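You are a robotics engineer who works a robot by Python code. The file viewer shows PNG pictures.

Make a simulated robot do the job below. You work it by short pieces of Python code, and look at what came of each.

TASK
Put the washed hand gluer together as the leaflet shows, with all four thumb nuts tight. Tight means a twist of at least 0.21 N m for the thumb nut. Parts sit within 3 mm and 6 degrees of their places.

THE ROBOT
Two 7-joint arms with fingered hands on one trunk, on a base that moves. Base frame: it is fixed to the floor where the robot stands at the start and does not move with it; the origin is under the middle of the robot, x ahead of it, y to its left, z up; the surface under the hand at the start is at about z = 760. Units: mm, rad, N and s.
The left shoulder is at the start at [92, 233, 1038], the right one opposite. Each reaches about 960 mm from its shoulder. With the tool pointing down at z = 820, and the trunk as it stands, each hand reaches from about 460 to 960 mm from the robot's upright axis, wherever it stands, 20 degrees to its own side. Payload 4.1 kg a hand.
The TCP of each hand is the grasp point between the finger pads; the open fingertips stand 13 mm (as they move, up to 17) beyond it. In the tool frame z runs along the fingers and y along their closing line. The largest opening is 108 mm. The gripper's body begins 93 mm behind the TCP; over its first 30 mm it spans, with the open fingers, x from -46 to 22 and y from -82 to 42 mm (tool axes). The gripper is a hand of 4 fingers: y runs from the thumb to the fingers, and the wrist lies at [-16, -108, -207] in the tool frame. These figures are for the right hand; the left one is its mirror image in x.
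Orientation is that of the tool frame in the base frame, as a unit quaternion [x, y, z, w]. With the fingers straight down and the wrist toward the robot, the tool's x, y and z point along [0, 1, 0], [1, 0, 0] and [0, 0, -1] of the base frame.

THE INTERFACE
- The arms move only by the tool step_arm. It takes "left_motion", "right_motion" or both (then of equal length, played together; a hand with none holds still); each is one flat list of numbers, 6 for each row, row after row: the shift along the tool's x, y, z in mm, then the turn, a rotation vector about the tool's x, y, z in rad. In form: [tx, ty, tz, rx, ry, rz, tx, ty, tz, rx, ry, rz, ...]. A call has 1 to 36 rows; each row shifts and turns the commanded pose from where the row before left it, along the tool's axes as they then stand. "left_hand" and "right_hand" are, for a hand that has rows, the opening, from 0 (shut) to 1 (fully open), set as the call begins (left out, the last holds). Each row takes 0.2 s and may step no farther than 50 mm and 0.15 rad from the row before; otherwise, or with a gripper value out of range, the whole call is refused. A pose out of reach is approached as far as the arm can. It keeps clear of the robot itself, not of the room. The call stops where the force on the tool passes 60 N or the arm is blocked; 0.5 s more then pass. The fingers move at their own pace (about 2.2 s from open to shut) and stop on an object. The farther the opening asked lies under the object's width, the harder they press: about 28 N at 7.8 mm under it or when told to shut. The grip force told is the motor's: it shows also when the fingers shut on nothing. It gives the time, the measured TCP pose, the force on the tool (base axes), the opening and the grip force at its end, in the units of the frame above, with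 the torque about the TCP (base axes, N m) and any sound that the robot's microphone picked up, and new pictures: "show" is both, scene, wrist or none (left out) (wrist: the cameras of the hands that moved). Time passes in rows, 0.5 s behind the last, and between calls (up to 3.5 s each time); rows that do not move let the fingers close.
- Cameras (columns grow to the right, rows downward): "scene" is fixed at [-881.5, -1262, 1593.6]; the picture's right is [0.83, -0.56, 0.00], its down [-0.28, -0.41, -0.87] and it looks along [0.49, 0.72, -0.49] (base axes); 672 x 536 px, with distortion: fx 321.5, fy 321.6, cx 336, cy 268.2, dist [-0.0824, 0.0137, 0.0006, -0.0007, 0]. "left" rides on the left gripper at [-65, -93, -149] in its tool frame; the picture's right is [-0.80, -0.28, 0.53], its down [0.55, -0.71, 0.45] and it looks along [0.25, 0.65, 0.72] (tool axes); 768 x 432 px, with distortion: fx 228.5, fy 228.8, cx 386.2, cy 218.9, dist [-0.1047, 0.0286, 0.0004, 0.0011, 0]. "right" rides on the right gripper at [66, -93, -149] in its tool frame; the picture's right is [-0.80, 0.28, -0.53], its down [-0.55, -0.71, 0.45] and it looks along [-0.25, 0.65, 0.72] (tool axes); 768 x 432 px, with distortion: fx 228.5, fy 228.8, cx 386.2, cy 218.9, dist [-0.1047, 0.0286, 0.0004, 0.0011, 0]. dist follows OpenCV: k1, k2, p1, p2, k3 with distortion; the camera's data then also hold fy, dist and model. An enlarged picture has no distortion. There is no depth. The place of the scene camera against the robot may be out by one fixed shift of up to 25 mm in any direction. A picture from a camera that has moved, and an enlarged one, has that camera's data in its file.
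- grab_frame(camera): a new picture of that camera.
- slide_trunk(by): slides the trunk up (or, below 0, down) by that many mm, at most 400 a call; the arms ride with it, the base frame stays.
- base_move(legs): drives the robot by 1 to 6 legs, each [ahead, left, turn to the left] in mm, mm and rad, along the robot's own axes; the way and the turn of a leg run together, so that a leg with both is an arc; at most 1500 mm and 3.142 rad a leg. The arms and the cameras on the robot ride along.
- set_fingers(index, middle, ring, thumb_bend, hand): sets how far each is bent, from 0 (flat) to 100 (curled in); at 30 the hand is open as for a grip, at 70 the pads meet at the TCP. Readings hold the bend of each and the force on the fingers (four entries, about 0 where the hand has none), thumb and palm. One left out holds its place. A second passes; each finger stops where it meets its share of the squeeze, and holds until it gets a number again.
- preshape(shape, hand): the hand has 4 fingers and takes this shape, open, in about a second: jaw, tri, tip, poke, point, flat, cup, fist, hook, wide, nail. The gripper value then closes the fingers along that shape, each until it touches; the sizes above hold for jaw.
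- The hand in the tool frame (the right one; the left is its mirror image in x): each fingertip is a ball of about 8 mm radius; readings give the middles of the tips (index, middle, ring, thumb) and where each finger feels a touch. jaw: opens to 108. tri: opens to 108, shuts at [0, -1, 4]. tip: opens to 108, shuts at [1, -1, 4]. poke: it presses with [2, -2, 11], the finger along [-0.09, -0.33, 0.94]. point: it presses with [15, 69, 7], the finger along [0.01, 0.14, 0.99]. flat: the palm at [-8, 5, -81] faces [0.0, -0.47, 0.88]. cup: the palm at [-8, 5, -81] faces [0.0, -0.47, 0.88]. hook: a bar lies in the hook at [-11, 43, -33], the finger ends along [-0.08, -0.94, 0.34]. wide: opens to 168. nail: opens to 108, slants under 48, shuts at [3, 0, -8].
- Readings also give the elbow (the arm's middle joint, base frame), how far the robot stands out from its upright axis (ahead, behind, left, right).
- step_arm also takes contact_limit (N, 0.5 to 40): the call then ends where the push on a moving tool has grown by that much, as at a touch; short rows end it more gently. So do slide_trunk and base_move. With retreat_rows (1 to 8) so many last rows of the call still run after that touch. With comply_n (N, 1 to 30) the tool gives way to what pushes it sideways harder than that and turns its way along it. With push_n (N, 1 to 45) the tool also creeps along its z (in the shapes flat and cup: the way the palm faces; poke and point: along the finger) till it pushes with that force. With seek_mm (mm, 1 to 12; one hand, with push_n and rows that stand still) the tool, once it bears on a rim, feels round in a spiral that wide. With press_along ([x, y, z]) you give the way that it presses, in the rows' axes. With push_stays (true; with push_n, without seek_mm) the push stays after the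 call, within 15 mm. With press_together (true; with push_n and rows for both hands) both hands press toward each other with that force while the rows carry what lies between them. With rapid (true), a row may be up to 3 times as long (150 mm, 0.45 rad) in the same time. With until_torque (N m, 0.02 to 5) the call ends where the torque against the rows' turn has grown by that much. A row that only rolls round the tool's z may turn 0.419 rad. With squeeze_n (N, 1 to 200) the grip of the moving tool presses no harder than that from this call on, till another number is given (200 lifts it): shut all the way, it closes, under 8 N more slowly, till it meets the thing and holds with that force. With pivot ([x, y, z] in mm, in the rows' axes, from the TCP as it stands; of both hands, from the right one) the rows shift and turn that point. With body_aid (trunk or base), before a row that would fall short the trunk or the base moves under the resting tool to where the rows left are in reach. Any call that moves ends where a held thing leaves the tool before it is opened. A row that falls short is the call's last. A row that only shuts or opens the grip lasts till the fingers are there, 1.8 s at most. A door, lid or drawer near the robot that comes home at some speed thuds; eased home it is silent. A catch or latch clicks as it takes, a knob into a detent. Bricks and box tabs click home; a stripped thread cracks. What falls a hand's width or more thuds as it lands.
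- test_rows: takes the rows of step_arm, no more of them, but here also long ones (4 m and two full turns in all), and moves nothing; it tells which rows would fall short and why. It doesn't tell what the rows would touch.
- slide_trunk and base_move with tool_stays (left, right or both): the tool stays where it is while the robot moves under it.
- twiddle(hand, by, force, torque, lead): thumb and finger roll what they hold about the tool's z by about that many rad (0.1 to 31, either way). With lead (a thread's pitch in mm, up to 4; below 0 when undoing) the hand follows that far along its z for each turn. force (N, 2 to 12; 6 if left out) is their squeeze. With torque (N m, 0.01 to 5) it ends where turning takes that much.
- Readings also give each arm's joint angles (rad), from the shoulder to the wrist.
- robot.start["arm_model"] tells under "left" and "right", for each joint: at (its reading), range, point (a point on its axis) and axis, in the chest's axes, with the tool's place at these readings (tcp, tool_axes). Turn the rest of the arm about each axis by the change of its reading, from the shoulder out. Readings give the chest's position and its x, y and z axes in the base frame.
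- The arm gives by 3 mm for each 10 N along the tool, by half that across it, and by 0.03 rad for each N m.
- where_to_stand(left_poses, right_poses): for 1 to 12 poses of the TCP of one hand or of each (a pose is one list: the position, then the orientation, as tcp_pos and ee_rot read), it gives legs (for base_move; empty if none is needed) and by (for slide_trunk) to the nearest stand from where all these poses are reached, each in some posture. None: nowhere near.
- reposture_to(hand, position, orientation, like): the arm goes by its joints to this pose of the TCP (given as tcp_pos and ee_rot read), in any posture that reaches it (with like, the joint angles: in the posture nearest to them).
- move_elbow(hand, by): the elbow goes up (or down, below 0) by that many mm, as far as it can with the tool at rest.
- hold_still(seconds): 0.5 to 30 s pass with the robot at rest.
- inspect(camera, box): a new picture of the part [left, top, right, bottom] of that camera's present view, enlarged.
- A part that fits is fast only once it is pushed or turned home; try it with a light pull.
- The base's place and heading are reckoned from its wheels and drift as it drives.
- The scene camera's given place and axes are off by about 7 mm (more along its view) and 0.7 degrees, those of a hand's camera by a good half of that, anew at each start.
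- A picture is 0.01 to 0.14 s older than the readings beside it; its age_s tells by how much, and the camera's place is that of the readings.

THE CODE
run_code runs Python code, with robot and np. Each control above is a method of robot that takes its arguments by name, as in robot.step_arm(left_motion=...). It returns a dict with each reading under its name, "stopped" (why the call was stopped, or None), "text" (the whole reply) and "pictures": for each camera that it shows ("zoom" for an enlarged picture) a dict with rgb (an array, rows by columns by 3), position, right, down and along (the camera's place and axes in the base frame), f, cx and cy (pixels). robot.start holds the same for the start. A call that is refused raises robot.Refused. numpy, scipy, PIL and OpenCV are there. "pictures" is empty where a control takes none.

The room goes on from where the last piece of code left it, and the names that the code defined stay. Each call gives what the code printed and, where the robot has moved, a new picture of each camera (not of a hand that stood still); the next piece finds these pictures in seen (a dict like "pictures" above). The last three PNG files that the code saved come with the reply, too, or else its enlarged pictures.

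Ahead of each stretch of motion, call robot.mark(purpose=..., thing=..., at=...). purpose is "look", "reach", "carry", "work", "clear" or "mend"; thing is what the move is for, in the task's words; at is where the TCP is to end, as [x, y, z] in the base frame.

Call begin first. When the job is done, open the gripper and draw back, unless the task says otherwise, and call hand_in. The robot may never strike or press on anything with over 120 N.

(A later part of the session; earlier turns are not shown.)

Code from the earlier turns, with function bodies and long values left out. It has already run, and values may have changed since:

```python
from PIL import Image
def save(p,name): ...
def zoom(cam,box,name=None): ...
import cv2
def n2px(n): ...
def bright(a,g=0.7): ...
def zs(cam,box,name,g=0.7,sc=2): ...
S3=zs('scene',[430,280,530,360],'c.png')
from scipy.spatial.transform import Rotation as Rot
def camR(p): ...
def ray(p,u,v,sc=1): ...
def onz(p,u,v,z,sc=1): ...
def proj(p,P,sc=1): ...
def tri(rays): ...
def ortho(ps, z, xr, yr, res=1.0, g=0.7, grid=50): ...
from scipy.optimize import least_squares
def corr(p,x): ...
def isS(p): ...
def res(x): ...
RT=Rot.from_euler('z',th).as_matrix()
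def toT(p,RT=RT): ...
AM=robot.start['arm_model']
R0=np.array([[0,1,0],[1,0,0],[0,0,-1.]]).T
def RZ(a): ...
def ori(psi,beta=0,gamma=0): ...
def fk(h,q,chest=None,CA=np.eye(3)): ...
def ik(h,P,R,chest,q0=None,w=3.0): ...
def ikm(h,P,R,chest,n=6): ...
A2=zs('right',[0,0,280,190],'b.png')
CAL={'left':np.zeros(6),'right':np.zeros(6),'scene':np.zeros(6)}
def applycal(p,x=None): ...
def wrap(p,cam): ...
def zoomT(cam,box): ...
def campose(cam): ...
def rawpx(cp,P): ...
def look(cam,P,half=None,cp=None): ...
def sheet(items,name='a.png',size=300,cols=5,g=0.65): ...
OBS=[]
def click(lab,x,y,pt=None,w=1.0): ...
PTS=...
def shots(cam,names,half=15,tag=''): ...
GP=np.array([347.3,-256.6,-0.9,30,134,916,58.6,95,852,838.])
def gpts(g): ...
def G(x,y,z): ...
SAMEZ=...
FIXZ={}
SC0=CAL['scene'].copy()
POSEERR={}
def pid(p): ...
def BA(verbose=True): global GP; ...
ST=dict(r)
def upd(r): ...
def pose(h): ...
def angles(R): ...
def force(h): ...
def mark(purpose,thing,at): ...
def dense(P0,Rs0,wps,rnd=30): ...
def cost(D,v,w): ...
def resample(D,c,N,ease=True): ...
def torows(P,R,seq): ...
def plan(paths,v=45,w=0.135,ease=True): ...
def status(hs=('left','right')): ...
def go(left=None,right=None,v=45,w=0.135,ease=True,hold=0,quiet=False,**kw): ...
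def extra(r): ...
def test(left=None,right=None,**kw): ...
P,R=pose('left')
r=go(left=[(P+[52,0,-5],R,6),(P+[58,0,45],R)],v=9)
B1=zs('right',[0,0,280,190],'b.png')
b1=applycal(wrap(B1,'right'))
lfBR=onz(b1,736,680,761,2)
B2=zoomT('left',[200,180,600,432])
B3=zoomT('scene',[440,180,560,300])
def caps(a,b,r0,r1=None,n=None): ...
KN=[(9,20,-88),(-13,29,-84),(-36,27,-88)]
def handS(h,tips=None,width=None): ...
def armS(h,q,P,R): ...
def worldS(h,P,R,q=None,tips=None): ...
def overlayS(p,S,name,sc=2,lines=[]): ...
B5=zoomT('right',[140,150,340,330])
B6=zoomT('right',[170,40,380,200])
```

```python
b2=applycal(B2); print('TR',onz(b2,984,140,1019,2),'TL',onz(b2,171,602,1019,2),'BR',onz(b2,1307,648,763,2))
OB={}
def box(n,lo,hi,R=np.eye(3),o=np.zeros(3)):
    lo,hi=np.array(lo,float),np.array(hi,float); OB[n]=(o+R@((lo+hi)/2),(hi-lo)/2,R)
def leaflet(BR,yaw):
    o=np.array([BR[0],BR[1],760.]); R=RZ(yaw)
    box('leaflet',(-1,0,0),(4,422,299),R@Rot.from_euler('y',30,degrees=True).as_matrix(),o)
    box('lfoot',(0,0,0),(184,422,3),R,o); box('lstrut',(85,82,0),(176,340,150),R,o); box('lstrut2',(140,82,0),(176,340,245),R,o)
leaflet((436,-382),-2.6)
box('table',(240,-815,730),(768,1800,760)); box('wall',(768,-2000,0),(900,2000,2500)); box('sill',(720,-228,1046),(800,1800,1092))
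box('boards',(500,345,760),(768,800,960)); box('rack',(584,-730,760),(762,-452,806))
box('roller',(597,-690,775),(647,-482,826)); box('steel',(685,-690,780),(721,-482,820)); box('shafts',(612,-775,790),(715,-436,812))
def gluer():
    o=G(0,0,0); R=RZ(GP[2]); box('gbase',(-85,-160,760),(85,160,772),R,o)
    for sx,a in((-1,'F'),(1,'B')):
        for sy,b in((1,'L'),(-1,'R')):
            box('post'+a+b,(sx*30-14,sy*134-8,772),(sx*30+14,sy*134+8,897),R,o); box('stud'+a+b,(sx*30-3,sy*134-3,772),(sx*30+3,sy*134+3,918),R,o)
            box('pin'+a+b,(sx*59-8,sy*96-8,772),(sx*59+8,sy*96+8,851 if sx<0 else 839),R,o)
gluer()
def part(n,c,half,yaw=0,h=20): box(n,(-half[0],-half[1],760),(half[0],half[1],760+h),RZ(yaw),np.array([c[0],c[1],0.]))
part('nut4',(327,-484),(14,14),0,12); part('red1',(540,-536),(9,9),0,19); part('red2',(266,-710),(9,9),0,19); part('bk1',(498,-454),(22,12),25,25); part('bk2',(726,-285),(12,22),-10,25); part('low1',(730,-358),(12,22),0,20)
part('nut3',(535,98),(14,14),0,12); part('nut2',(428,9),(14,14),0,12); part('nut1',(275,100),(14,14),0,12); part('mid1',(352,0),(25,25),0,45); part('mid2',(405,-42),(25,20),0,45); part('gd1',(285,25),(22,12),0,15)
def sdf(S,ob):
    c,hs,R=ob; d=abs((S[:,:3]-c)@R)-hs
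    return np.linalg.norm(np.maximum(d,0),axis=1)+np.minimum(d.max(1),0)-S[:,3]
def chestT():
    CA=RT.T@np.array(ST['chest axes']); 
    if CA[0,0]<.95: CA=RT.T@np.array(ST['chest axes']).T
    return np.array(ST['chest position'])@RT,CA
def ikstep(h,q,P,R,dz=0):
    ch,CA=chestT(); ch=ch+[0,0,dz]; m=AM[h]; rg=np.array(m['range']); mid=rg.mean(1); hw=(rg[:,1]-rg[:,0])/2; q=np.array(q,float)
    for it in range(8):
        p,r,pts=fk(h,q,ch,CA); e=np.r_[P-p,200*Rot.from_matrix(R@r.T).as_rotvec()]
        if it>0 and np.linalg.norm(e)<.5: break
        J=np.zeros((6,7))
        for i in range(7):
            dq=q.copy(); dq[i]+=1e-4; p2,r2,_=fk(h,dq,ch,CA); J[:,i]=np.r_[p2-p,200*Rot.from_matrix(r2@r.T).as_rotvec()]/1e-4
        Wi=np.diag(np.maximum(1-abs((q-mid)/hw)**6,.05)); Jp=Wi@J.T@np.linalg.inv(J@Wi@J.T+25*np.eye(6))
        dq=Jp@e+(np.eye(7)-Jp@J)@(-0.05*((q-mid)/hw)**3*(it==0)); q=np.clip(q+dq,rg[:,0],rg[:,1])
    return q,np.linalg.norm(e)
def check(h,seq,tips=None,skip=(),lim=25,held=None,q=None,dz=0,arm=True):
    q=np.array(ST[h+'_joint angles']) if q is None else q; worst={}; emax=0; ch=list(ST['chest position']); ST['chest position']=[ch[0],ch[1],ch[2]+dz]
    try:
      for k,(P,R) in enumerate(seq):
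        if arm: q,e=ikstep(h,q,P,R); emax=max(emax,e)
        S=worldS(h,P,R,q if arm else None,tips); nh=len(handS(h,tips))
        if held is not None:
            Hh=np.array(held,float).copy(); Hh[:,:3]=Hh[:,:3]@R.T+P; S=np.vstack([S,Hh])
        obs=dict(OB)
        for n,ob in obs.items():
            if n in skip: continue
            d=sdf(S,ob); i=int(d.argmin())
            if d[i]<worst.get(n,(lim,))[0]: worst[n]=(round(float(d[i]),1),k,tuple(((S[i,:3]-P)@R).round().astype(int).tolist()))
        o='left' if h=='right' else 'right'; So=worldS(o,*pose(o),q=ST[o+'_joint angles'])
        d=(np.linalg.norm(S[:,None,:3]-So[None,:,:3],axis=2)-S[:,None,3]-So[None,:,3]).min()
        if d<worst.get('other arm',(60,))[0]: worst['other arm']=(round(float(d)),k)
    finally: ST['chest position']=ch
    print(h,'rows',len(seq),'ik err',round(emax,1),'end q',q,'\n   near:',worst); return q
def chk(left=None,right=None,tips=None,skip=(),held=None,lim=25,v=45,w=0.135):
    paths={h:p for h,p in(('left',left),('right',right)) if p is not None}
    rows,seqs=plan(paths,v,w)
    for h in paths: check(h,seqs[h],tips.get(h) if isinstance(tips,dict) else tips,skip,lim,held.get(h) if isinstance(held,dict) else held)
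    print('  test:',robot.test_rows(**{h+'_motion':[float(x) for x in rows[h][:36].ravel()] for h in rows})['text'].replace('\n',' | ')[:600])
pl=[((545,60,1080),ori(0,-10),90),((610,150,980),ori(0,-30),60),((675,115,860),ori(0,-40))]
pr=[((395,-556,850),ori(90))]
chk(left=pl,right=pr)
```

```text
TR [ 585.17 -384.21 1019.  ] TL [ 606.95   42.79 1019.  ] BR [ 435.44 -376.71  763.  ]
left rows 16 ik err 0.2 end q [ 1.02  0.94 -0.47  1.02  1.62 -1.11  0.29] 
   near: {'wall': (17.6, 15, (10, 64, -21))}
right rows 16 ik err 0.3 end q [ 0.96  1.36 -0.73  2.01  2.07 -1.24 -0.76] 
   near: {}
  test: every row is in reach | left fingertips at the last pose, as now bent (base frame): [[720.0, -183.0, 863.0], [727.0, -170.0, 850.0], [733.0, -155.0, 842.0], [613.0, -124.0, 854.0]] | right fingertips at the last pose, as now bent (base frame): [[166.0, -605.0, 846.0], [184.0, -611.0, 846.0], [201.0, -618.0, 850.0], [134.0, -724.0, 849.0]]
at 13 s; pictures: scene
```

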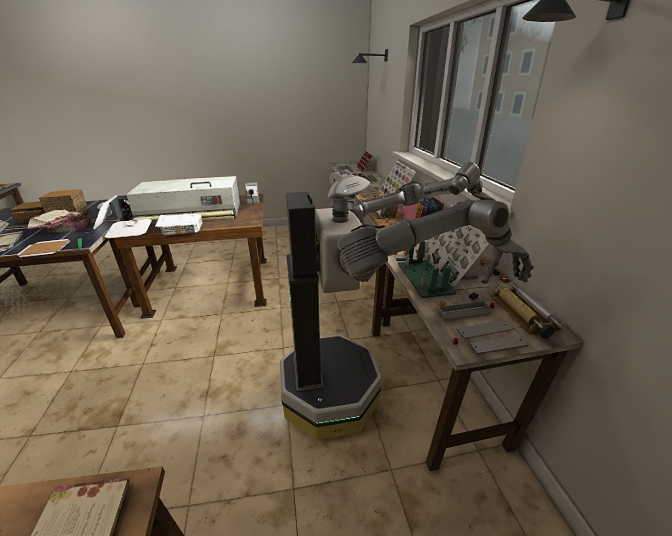

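```python
mark('reach','trough (right hand) and low bearing (left hand)',(395,-556,850))
r=upd(robot.preshape(shape='tip',hand='left')); print(ST['left_fingertips'],ST['left_bend'],ST['left_width'])
r=go(left=pl,right=pr,left_hand=0.42,right_hand=0.80); print(ST['left_fingertips'],ST['left_bend'],ST['right_fingertips'])
```

```text
[[0.1, 57.6, 3.5], [10.2, -2.5, -45.0], [26.8, -7.4, -54.8], [7.6, -61.5, 1.6]] [32.0, 90.0, 92.0, 31.0] 103.6
  >> left joints allow a turn about the tool's z of: [0.524, -1.396]
  >> right joints allow a turn about the tool's z of: [3.142, -2.618]
left P [674.25 115.95 859.3 ] ang [ -0.06 -39.8   -0.01] F [ 0.41  0.06 -1.2 ] M [ 0.01 -0.03  0.04] w 44.0 grip 0.1 ff [0.1, 0.0, 0.0, 0.0, 0.1, 0.0]  
   q [ 0.99  0.94 -0.42  1.06  1.58 -1.13  0.31] elbow [227. 209. 949.] chest z 1017.7
right P [ 394.9  -556.44  851.1 ] ang [89.77  0.2   0.16] F [-0.45  0.03  0.4 ] M [-0.    0.05  0.03] w 88.4 grip 0.0 ff [0.0, 0.1, 0.0, 0.0, 0.1, 0.0]  
   q [ 0.94  1.36 -0.68  2.02  2.05 -1.26 -0.73] elbow [ 122. -853. 1026.] chest z 1017.7
[[-1.4, 30.0, 4.4], [10.0, -4.1, -50.6], [27.0, -7.1, -59.9], [2.9, -31.4, 2.6]] [53.0, 93.0, 95.0, 53.0] [[8.1, 50.7, 3.8], [-9.9, 51.1, 3.6], [-27.3, 50.8, 0.0], [-6.3, -50.4, 2.6]]
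at 18 s; pictures: scene, right, left
```

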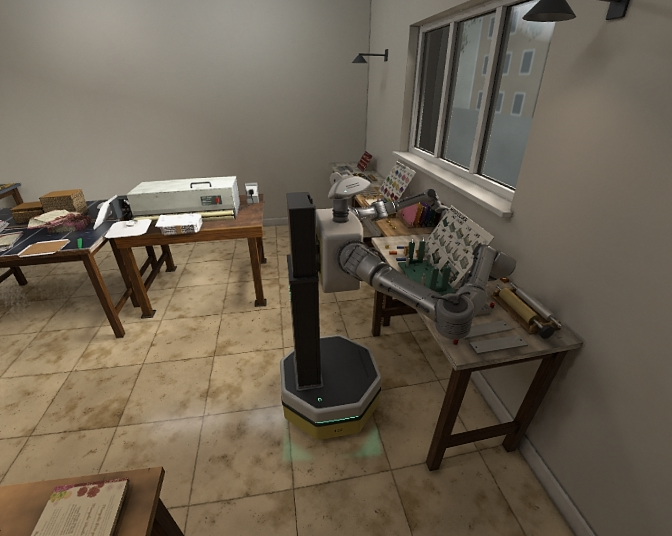

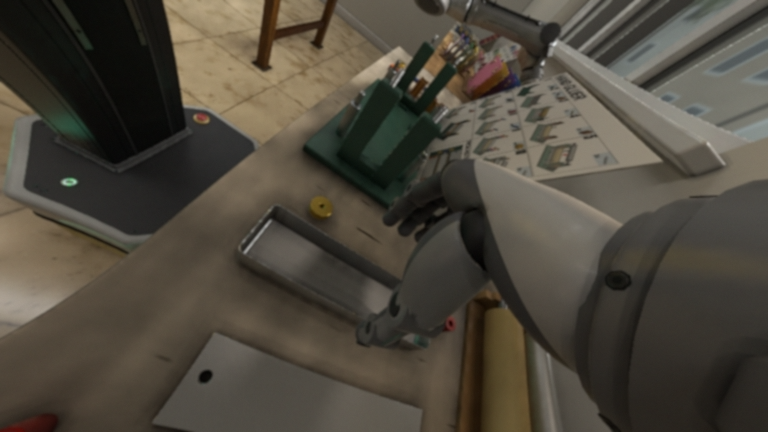

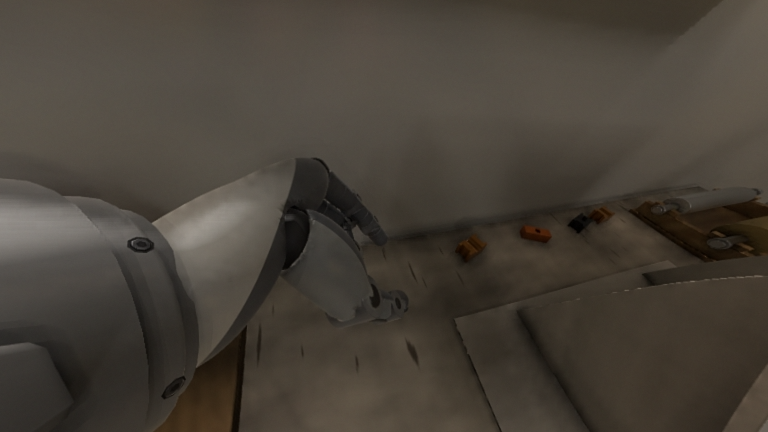

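```python
PTS['low2']=np.array([735,-30,780.]); PTS['low1']=np.array([730,-358,780.])
it=shots('right',['sBR','sFR','sFL','sBL','pFR','pFL','nut4','red1','t1f'],half=15,tag='2')
it+=shots('left',['gd2','bk2','low1'],half=30,tag='2')+shots('left',['low2'],half=40,tag='2')
sheet(it,'a.png')
C1=look('left',PTS['low2'],half=70)
Image.fromarray(ortho([applycal(C1)],780,(690,780),(-80,20),0.125,grid=10,g=0.55)).save('b.png')
C2=zoomT('right',[225,180,455,360])
Image.fromarray(ortho([applycal(C2)],785,(260,540),(-620,-470),0.3,grid=20)).save('c.png')
```

```text
at 18 s; pictures: a.png, b.png, c.png
```

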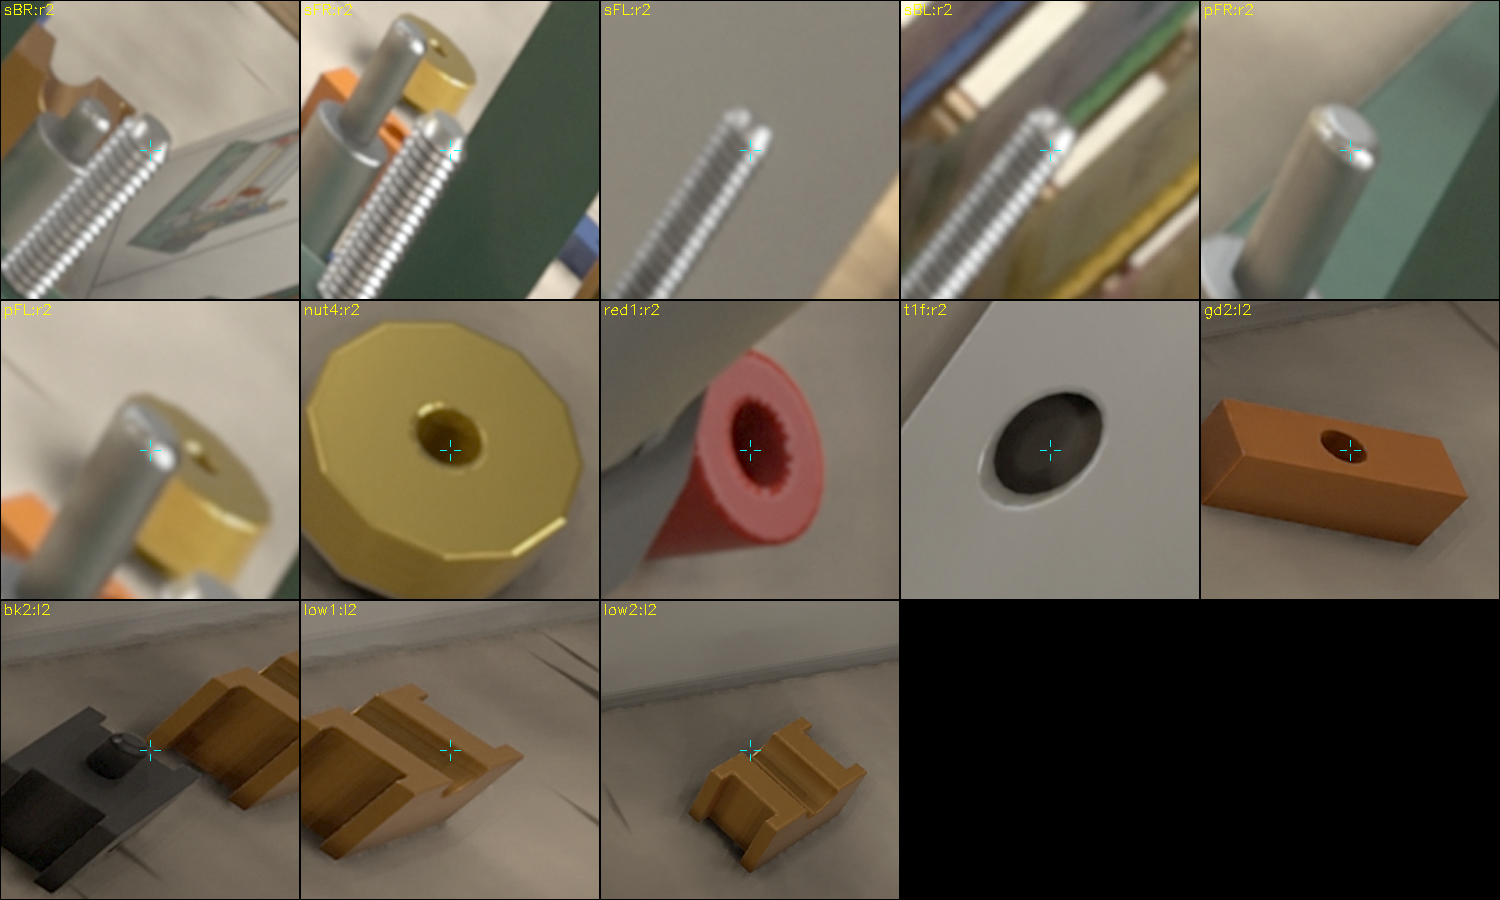

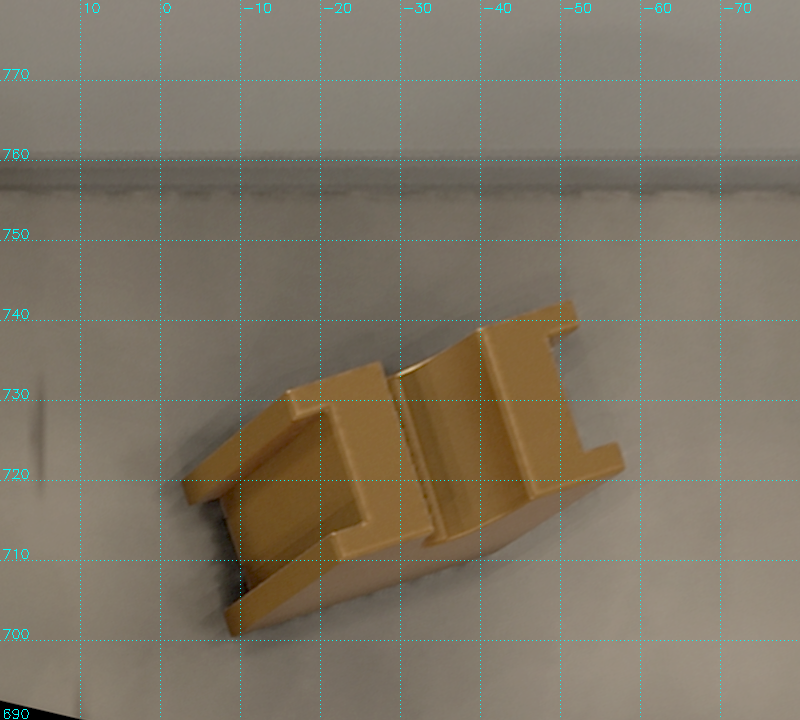

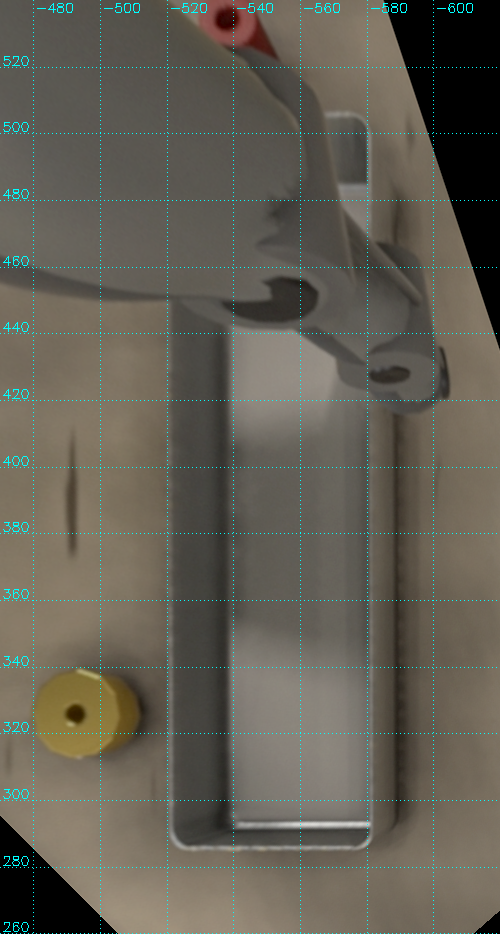

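```python
for l,x,y in [('sBR:r2',155,127),('sFR:r2',447,126),('sFL:r2',752,119),('sBL:r2',1056,120),('pFR:r2',1347,127),('pFL:r2',154,423),('nut4:r2',449,437),('red1:r2',761,446),('t1f:r2',1042,448),('gd2:l2',1343,446),('bk2:l2',128,743)]: click(l,x,y)
BA()
def orthos(items,name,g=0.65):
    ims=[ortho([applycal(p)],z,xr,yr,res,g=g,grid=gr) for p,z,xr,yr,res,gr in items]; H=max(i.shape[0] for i in ims)
    Image.fromarray(np.hstack([np.pad(i,((0,H-i.shape[0]),(0,6),(0,0))) for i in ims])).save(name)
orthos([(C2,785,(270,520),(-600,-505),0.25,10),(B5,785,(270,520),(-600,-505),0.25,10),(wrap(S3,'scene'),785,(270,520),(-600,-505),0.25,10)],'a.png')
```

```text
left [ 1.53 -0.14  0.24] [0.06 0.35 0.34] sd [1.56 1.5  1.41]
right [0.84 1.26 2.29] [ 0.15 -0.13  0.15] sd [1.09 0.82 1.27]
scene [-16.34   0.01   4.26] [-0.27 -0.37 -0.44] sd [3.3  2.63 3.56]
GP [ 347.11 -258.33   -0.48   29.99  134.96  916.94   59.09   96.32  850.36  838.21] 
 sd [1.19 1.29 0.2  0.14 0.55 1.53 0.23 0.39 1.55 1.6 ]
rms 0.14538673585066472 [('bk1', 's', 0.9)]
{'bk1': (499.3, -453.9, 783.8), 'bk2': (728.1, -284.5, 783.7), 'gd2': (727.8, -169.6, 774.2), 'nut2': (429.1, 9.9, 770.9), 'nut4': (327.2, -484.4, 770.9), 'red1': (540.0, -536.4, 777.4), 'red2': (266.4, -709.9, 777.4), 't1b': (515.9, -663.4, 765.1), 't1f': (323.6, -669.9, 765.1), 't2b': (520.2, -755.9, 765.1), 't2f': (328.1, -753.3, 765.1)}
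at 18 s; pictures: a.png
```

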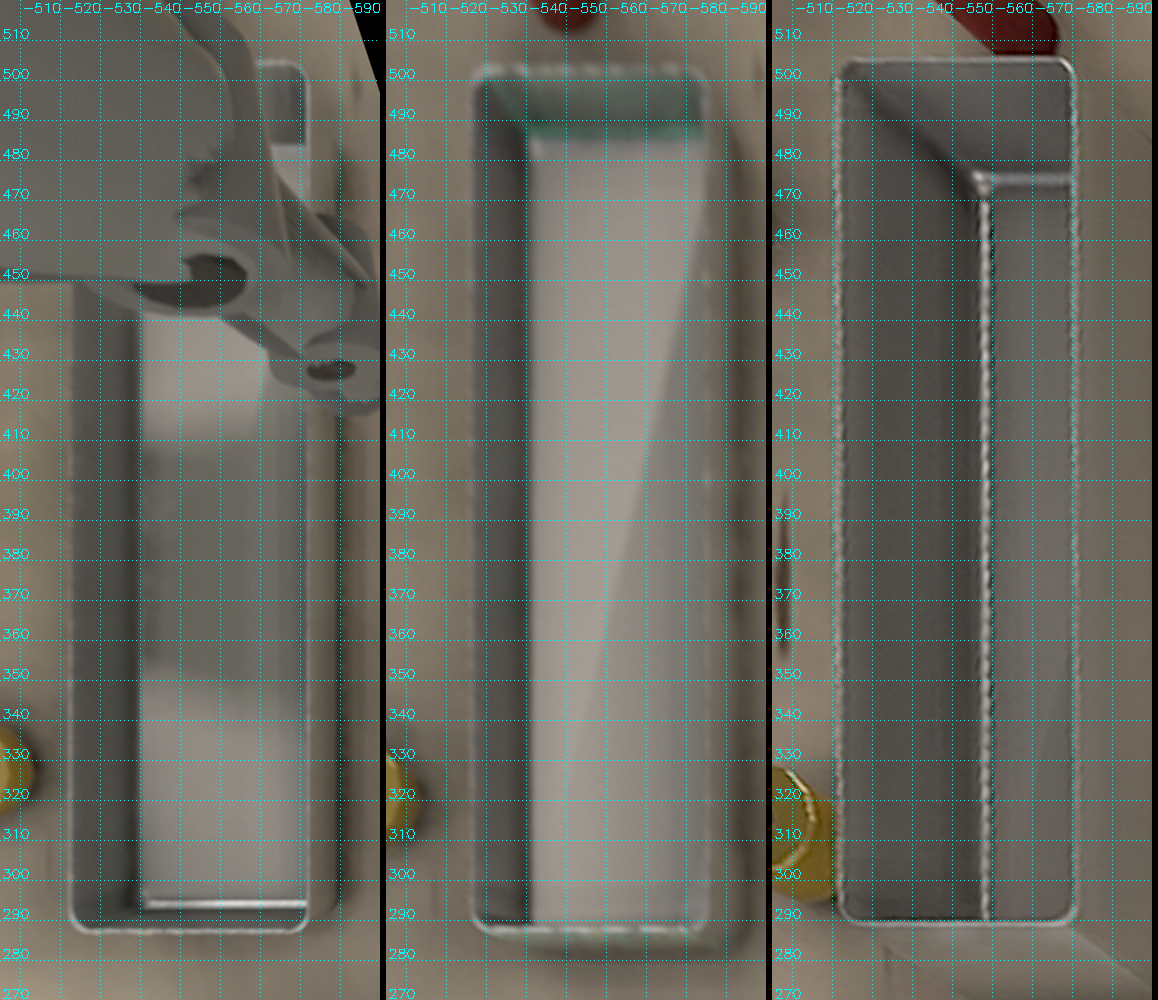

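```python
pa=wrap(A2,'right'); pb=wrap(B1,'right')
for p in (pb,B5,B6,[o for o in OBS if o[0]=='t1f' and o[1]['cam']=='right'][0][1]):
    print(p['P0']-pa['P0'],1000*Rot.from_matrix(pa['R0'].T@p['R0']).as_rotvec())
for k,v in POSEERR.items(): print(k,v[:3],v[3:]*1000)
for cam in('left','right'):
  for i in range(3):
    r=robot.grab_frame(camera=cam); c=wrap(r['pictures'][cam],cam); P,R=pose(cam)
    print(cam,R.T@(c['P0']-P),(R.T@c['R0']).ravel()*100,r.get(cam+'_tcp_pos'))
```

```text
[ 0.28 -1.72 -0.7 ] [-0.04  0.1  -3.26]
[ 0.28 -1.72 -0.7 ] [-0.04  0.1  -3.26]
[ 0.28 -1.72 -0.7 ] [-0.04  0.1  -3.26]
[0. 0. 0.] [0. 0. 0.]
('left', np.float64(408.0), np.float64(-376.0), np.float64(1179.0)) [-0.03 -0.03  0.04] [ 0.22 -0.36 -0.13]
('right', np.float64(206.0), np.float64(-736.0), np.float64(1252.0)) [ 0.05 -0.04 -0.07] [ 0.44  0.13 -0.1 ]
('left', np.float64(583.0), np.float64(161.0), np.float64(1015.0)) [ 0.04  0.03 -0.04] [-0.19  0.52  0.28]
('right', np.float64(328.0), np.float64(-650.0), np.float64(1001.0)) [-0.05  0.04  0.09] [-0.36 -0.19  0.17]
left [ -65.68  -91.35 -148.47] [-79.85  54.67  25.19 -28.02 -70.79  64.84  53.28  44.72  71.85] None
left [ -65.68  -91.35 -148.47] [-79.85  54.67  25.19 -28.02 -70.79  64.84  53.28  44.72  71.85] None
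left [ -65.68  -91.35 -148.47] [-79.85  54.67  25.19 -28.02 -70.79  64.84  53.28  44.72  71.85] None
right [  66.88  -94.35 -149.81] [-79.77 -54.84 -25.08  28.11 -70.61  64.99 -53.35  44.79  71.74] None
right [  66.88  -94.35 -149.81] [-79.77 -54.84 -25.08  28.11 -70.61  64.99 -53.35  44.79  71.74] None
right [  66.88  -94.35 -149.81] [-79.77 -54.84 -25.08  28.11 -70.61  64.99 -53.35  44.79  71.74] None
at 18 s; pictures: none, as the robot has not moved
```

```python
old={h:pose(h) for h in('left','right')}
for cam in('left','right'):
    c=wrap(seen[cam],cam); P,R=pose(cam); print('seen',cam,R.T@(c['P0']-P))
r=upd(robot.hold_still(seconds=0.5))
for cam in('left','right'):
    c=campose(cam); P,R=pose(cam); print(cam,P-old[cam][0],R.T@(c['P0']-P),c['P0'],ST[cam+'_ee_rot'],ST[cam+'_joint angles'])
print(ST['chest position'],ST['robot x, y, heading'])
```

```text
seen left [ -65.68  -91.35 -148.47]
seen right [  66.88  -94.35 -149.81]
left [0.02 0.22 0.  ] [ -65.61  -91.39 -148.53] [ 582.89  160.91 1015.4 ] [0.782, 0.522, -0.283, 0.189] [0.993, 0.939, -0.424, 1.058, 1.58, -1.134, 0.311]
right [0.09 0.04 0.  ] [  66.88  -94.35 -149.91] [ 328.26 -650.07 1001.5 ] [0.197, 0.98, -0.001, -0.002] [0.935, 1.356, -0.682, 2.025, 2.054, -1.264, -0.73]
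[-234.3, -203.5, 1017.7] [-240.6, -201.9, -0.395]
at 19 s; pictures: scene
```

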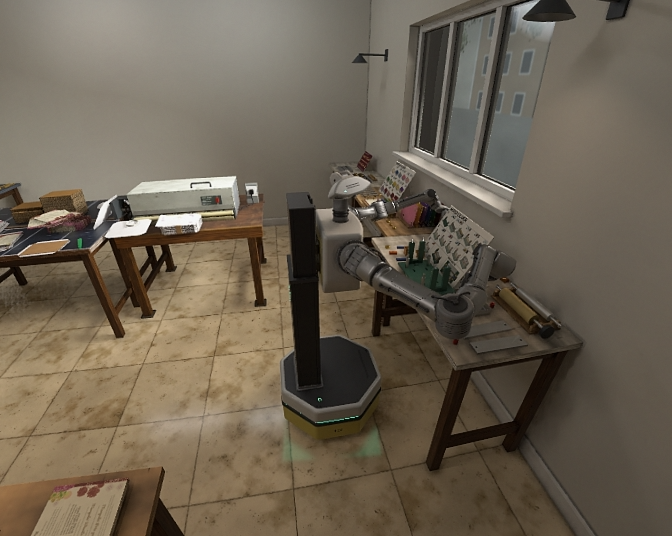

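```python
_Rm=np.array([[-79.81,-54.75,-25.13],[28.06,-70.70,64.92],[-53.32,44.76,71.80]])/100
u,s,vt=np.linalg.svd(_Rm); _Rm=u@vt; Mx=np.diag([-1,1,1.])
MOUNT={'right':(np.array([65.7,-93.0,-149.1]),_Rm),'left':(np.array([-65.5,-92.8,-149.0]),Mx@_Rm@Mx)}
rawpose=lambda h:(np.array(ST[h+'_tcp_pos'])@RT, RT.T@Rot.from_quat(ST[h+'_ee_rot']).as_matrix())
_wrap0=wrap; FUSED={}; MLOG=[]
def pose(h):
    key=(ST['t'],tuple(ST[h+'_tcp_pos']))
    if h in FUSED and FUSED[h][0]==key: return FUSED[h][1].copy(),FUSED[h][2].copy()
    P,R=rawpose(h); c=_wrap0(robot.grab_frame(camera=h)['pictures'][h],h); mp,mR=MOUNT[h]
    Rc=c['R0']@mR.T; dr=Rot.from_matrix(R.T@Rc).as_rotvec(); MLOG.append((h,R.T@(c['P0']-P),dr))
    Rf=R@Rot.from_rotvec(dr*.55).as_matrix(); Pc=c['P0']-Rf@mp
    if np.linalg.norm(Pc-P)>4: print('(camera and hand readings differ by',(Pc-P).round(1),')')
    FUSED[h]=(key,(P+Pc)/2,Rf); return pose(h)
def wrap(p,cam):
    q=_wrap0(p,cam)
    if cam!='scene':
        P,R=pose(cam); mp,mR=MOUNT[cam]
        if np.linalg.norm(P+R@mp-q['P0'])<4: q['P0']=P+R@mp; q['R0']=R@mR; q['tool']=(P,R)
    return q
import inspect as _i
PSIG=np.array([.5,.5,.5,.0015,.0015,.0015])
def BA(verbose=True):
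    global GP
    gn=set(gpts(GP)); names=sorted({o[0] for o in OBS}-gn); pids=sorted({pid(o[1]) for o in OBS if o[1]['cam']!='scene'})
    cams=['left','right','scene']; n0=28; n1=n0+3*len(names)
    x0=np.r_[np.concatenate([CAL[c] for c in cams]),GP,np.concatenate([PTS[n] for n in names]),np.concatenate([POSEERR.get(k,np.zeros(6)) for k in pids])]
    ci=np.array([cams.index(o[1]['cam']) for o in OBS]); pi=np.array([pids.index(pid(o[1])) if o[1]['cam']!='scene' else len(pids) for o in OBS])
    R0s=np.array([o[1]['R0'] for o in OBS]); P0s=np.array([o[1]['P0'] for o in OBS]); nn=np.array([[(o[2][0]-o[1]['cx'])/o[1]['f'],(o[2][1]-o[1]['cy'])/o[1]['f']] for o in OBS]); ws=np.array([o[3] for o in OBS])
    fus={pid(o[1]):('tool' in o[1]) for o in OBS}; psig=np.array([PSIG*(1 if fus[k] else 1.5) for k in pids])
    def err(x):
        P=gpts(x[18:28]); P.update({n:x[n0+3*i:n0+3*i+3] for i,n in enumerate(names)})
        c=x[:18].reshape(3,6)[ci]+np.vstack([x[n1:].reshape(-1,6),np.zeros(6)])[pi]
        X=np.array([P[o[0]] for o in OBS]); v=np.einsum('nji,nj->ni',R0s,X-P0s)-c[:,:3]; v=Rot.from_rotvec(-c[:,3:]).apply(v)
        return (v[:,:2]/v[:,2:]-nn)*v[:,2:]**2/np.linalg.norm(v,axis=1)[:,None],P
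    def f(x):
        e,P=err(x); r=[(e*(ws/np.where(ci==2,0.35,0.2))[:,None]).ravel()]
        sg=np.array([2.5,2.5,2.5,.005,.005,.005]); r+=[x[:6]/sg,x[6:12]/sg,(x[12:18]-SC0)/np.array([15,15,15,.015,.015,.015])]
        r+=[(x[n1:].reshape(-1,6)/psig).ravel(),(x[n0:n1]-x0[n0:n1])/30,(x[18:28]-x0[18:28])/20]
        for grp in SAMEZ:
            z=[P[n][2] for n in grp if n in P]
            if len(z)>1: r.append((np.array(z)-np.mean(z))/0.1)
        r.append([(P[n][2]-z)/s for n,(z,s) in FIXZ.items() if n in P])
        return np.concatenate(r)
    s=least_squares(f,x0,x_scale='jac',loss='soft_l1',f_scale=2,max_nfev=25); x=s.x; e,P=err(x)
    for i,c in enumerate(cams): CAL[c]=x[6*i:6*i+6].copy()
    GP=x[18:28].copy(); PTS.update(P)
    for i,k in enumerate(pids): POSEERR[k]=x[n1+6*i:n1+6*i+6]
    sd=np.sqrt(np.diag(np.linalg.pinv(s.jac.T@s.jac)))
    if verbose:
        for i,c in enumerate(cams[:2]): print(c,CAL[c][:3],np.degrees(CAL[c][3:]),'sd',sd[6*i:6*i+3])
        print('GP',GP,'\n sd',sd[18:28]); print('rms',round(np.sqrt((e**2).mean()),2),[(o[0],o[1]['cam'][0],round(float(np.linalg.norm(k)),1)) for o,k in zip(OBS,e) if np.linalg.norm(k)>0.7])
        if verbose>1: print({n:tuple(np.round(P[n],1).tolist()) for n in names})
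    gluer()
def applycal(p,x=None):
    if x is None: x=CAL[p['cam']]+(POSEERR.get(pid(p),0) if p['cam']!='scene' else 0)
    R=p['R0']@Rot.from_rotvec(x[3:]).as_matrix(); q=dict(p)
    q['position']=p['P0']+p['R0']@x[:3]; q['right'],q['down'],q['along']=R.T
    return q
def grip(h,val=0.0,n=1,**kw):
    r=upd(robot.step_arm(**{h+'_motion':[0.]*6*n,h+'_hand':val},**kw))
    if r['stopped']: print('STOPPED',r['stopped'])
    extra(r); status([h]); print('   tips',ST[h+'_fingertips']); return r
_extra0=extra
def extra(r):
    for l in r['text'].split('\n'):
        k=l.split(':')[0]
        if not(k.startswith('left_') or k.startswith('right_') or 'joints allow' in k or k in('t','trunk travel left (down, up)','robot x, y, heading','stands out','chest position','chest axes')): print('  >>',l)
BA()
mark('reach','trough',(392.5,-552,777))
r=go(right=[((392.5,-552,825),ori(90),15),((392.5,-552,777),ori(90))],v=25)
mark('work','trough (grip)',(392.5,-552,777))
r=grip('right',0.0,squeeze_n=15)
```

```text
left [ 1.04  0.52 -0.54] [0.02 0.34 0.22] sd [1.68 1.58 1.56]
right [0.87 0.78 1.39] [ 0.16 -0.11  0.02] sd [1.23 1.07 1.43]
GP [ 346.14 -258.06   -0.37   30.02  134.96  917.15   59.16   96.38  850.47  838.21] 
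 sd [1.35 1.64 0.18 0.14 0.59 1.67 0.24 0.42 1.73 1.79]
rms 0.13 [('bk1', 's', 0.8)]
right P [ 393.28 -551.25  775.88] ang [90.34 -0.35 -0.09] F [ 0.6 -0.4 -0.6] M [0.03 0.05 0.  ] w 88.4 grip 0.1 ff [0.0, 0.0, 0.0, 0.0, 0.0, 0.1]  
   q [ 0.85  1.32 -0.78  2.04  1.95 -1.14 -0.79] elbow [ 120. -855.  994.] chest z 1017.5
right P [ 393.27 -551.54  776.02] ang [90.3  -0.42  0.03] F [0.68 0.71 0.7 ] M [-0.03  0.02  0.02] w 53.5 grip 15.2 ff [7.5, 4.9, 2.1, 0.0, 13.8, 0.0] [[7.8, 27.0, 4.0], [-10.1, 27.9, 4.2], [-27.5, 27.5, 0.6], [-4.0, -32.7, 2.6]] 
   q [ 0.85  1.32 -0.78  2.04  1.95 -1.14 -0.8 ] elbow [ 120. -855.  994.] chest z 1017.5
   tips [[8.2, 32.8, 4.5], [-10.2, 33.0, 3.6], [-27.1, 34.6, 0.2], [-3.5, -38.3, 2.5]]
at 23 s; pictures: scene, right
```

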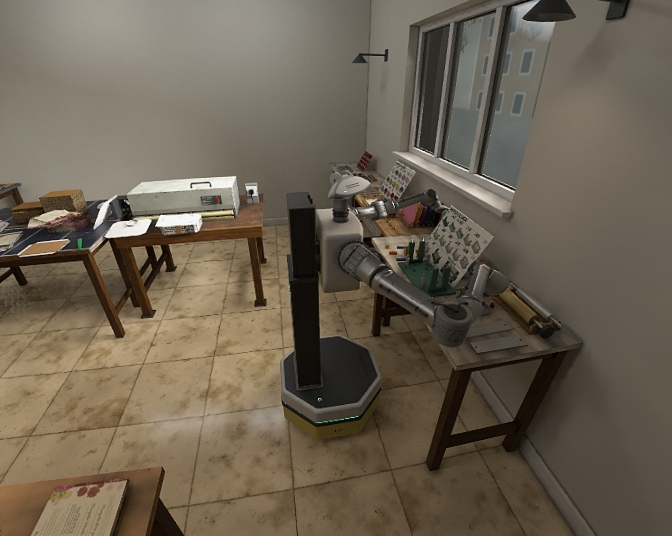

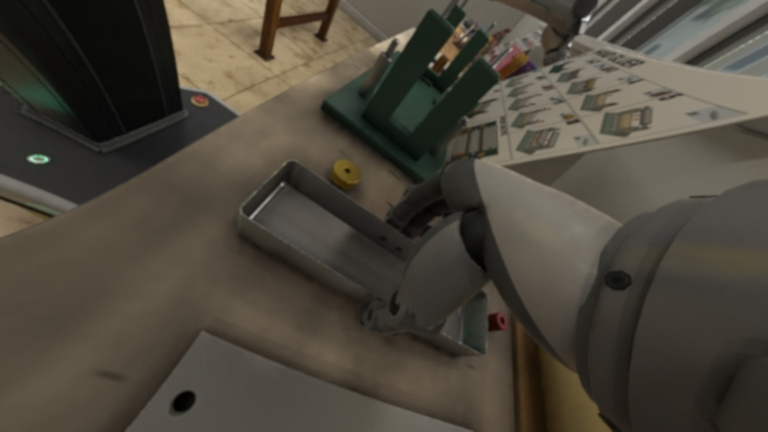

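```python
it=shots('right',['sBR','sFR','pFR','pFL','nut4','red1','t1f'],half=12,tag='3'); sheet(it,'a.png',size=220,cols=7)
C3=zoomT('right',[225,150,520,370]); C4=zoomT('right',[230,150,340,260]); C5=zoomT('right',[430,280,510,370])
orthos([(C3,783.5,(270,520),(-600,-505),0.25,10),(C4,783.5,(275,330),(-595,-510),0.125,10),],'b.png')
Ptr,Rtr=pose('right')
heldT=[(x,y,8,10) for x in np.linspace(-104,96,9) for y in(-22,18)]
pr=[((392,-552,900),ori(80),60),((380,-500,965),ori(45),60),((352,-300,965),ori(5),50),((349,-254,900),ori(0),20),((349,-254,830),ori(0))]
chk(right=pr,held=heldT)
```

```text
right rows 18 ik err 0.3 end q [ 1.53  0.63 -1.44  2.39  0.92 -1.73  2.06] 
   near: {'table': (12.4, 0, (96, 18, 8)), 'red1': (23.9, 0, (-104, 18, 8)), 'studFR': (10.0, 14, (-104, -22, 8)), 'studBR': (7.1, 14, (-104, 18, 8)), 'postFR': (9.1, 14, (-104, -22, 8)), 'postBR': (9.9, 14, (-104, 18, 8)), 'postFL': (16.1, 17, (96, -22, 8)), 'studFL': (21.9, 17, (96, -22, 8)), 'postBL': (15.8, 15, (96, 18, 8)), 'studBL': (21.5, 16, (96, 18, 8)), 'pinFL': (21.2, 16, (96, -22, 8)), 'pinFR': (22.5, 16, (-104, -22, 8)), 'pinBL': (20.8, 17, (96, 18, 8)), 'pinBR': (19.5, 17, (-104, 18, 8))}
  test: every row is in reach | right fingertips at the last pose, as now bent (base frame): [[259.0, -374.0, 826.0], [252.0, -390.0, 826.0], [247.0, -406.0, 830.0], [189.0, -357.0, 827.0]]
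at 23 s; pictures: scene, a.png, b.png
```

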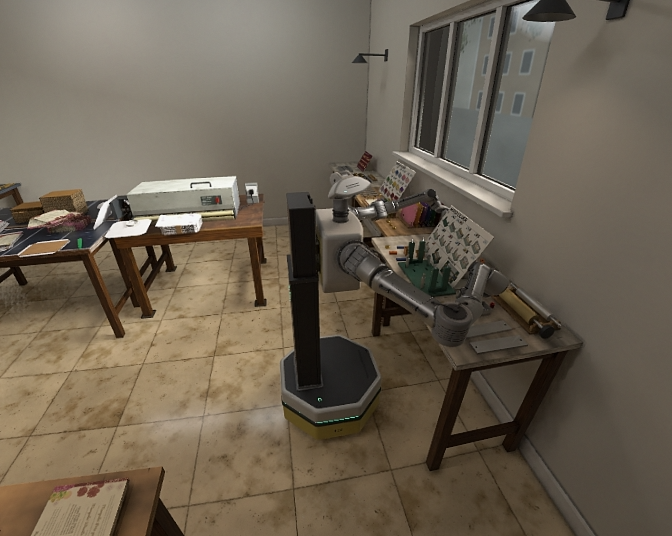

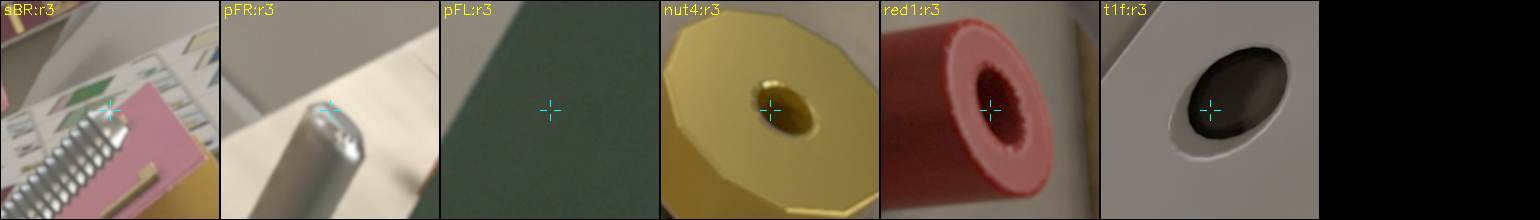

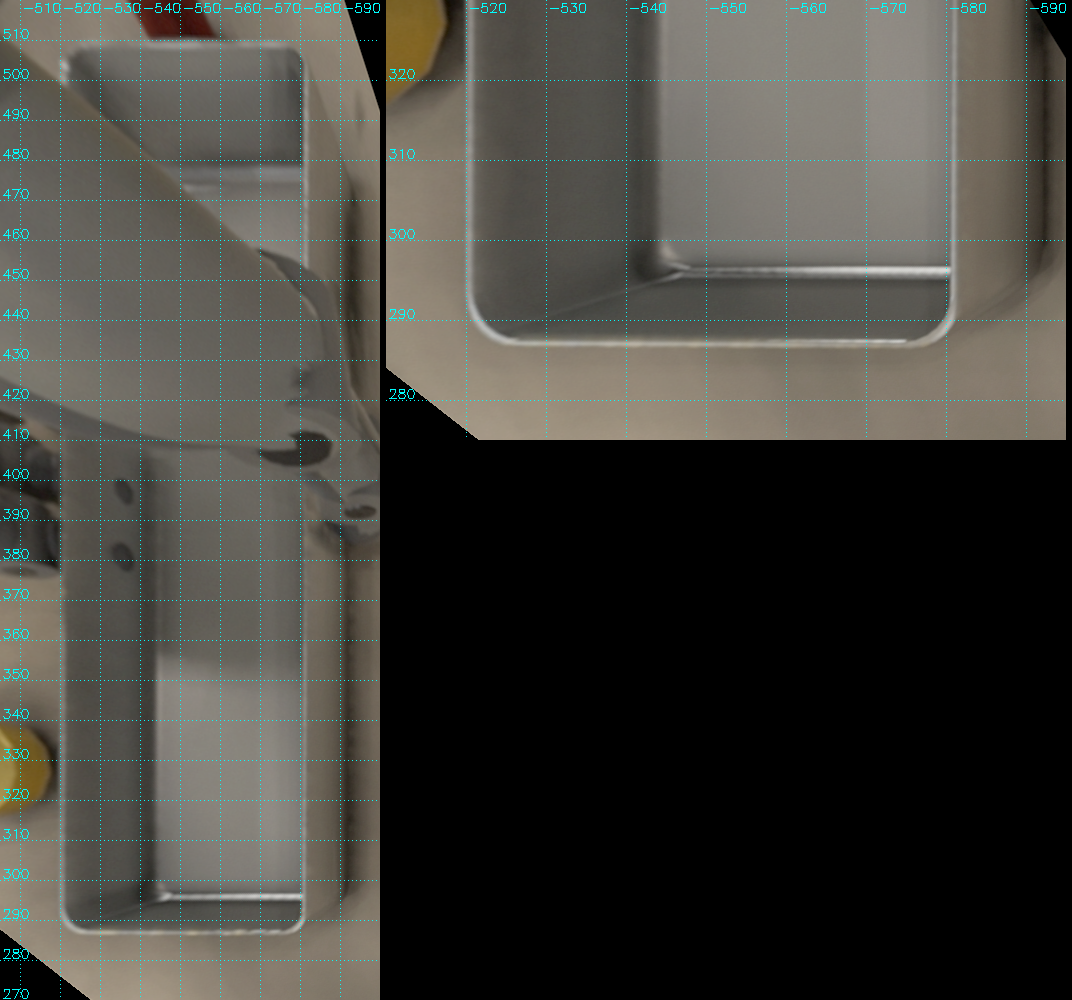

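```python
for l,x,y in [('sBR:r3',119,111),('pFR:r3',342,124),('nut4:r3',786,109),('red1:r3',1001,109),('t1f:r3',1229,103)]: click(l,x,y)
BA()
tgt=G(2.6,3.5,808); Rg=ori(GP[2])
pr=[((392,-552,900),ori(80),60),((380,-500,965),ori(45),60),((350,-256,965),ori(2),35),(G(2.6,3.5,900),Rg,10),(tgt,Rg)]
mark('carry','trough',G(2.6,3.5,788))
r=go(right=pr,v=42)
it=shots('right',['sBL','sFL','pBL','pBR','pFL','pFR','sBR'],half=12,tag='4'); sheet(it,'a.png',size=220,cols=7)
D1=zoomT('right',[130,60,600,432])
overlayS(D1,[],'b.png')
```

```text
left [ 0.69  0.57 -0.39] [0.02 0.34 0.25] sd [1.58 1.56 1.53]
right [0.31 0.52 1.44] [ 0.2  -0.15  0.05] sd [1.15 1.01 1.37]
GP [ 346.33 -257.36   -0.41   29.98  135.04  917.14   59.06   96.44  850.3   838.23] 
 sd [1.29 1.43 0.18 0.13 0.54 1.64 0.21 0.38 1.67 1.72]
rms 0.13 [('bk1', 's', 0.8)]
right P [ 348.58 -253.08  808.68] ang [-0.31 -0.11  0.35] F [ 0.36 -0.61 -3.  ] M [ 0.    0.04 -0.02] w 52.8 grip 15.2 ff [7.7, 4.9, 2.1, 0.1, 14.7, 0.1] [[9.4, 27.8, 4.7], [-10.4, 28.3, 4.2], [-26.8, 27.6, -0.6], [-3.6, -31.2, 3.0]] 
   q [ 1.51  0.61 -1.5   2.38  0.87 -1.72  2.09] elbow [ 323. -598. 1050.] chest z 1022.3
at 27 s; pictures: scene, right, a.png, b.png
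```

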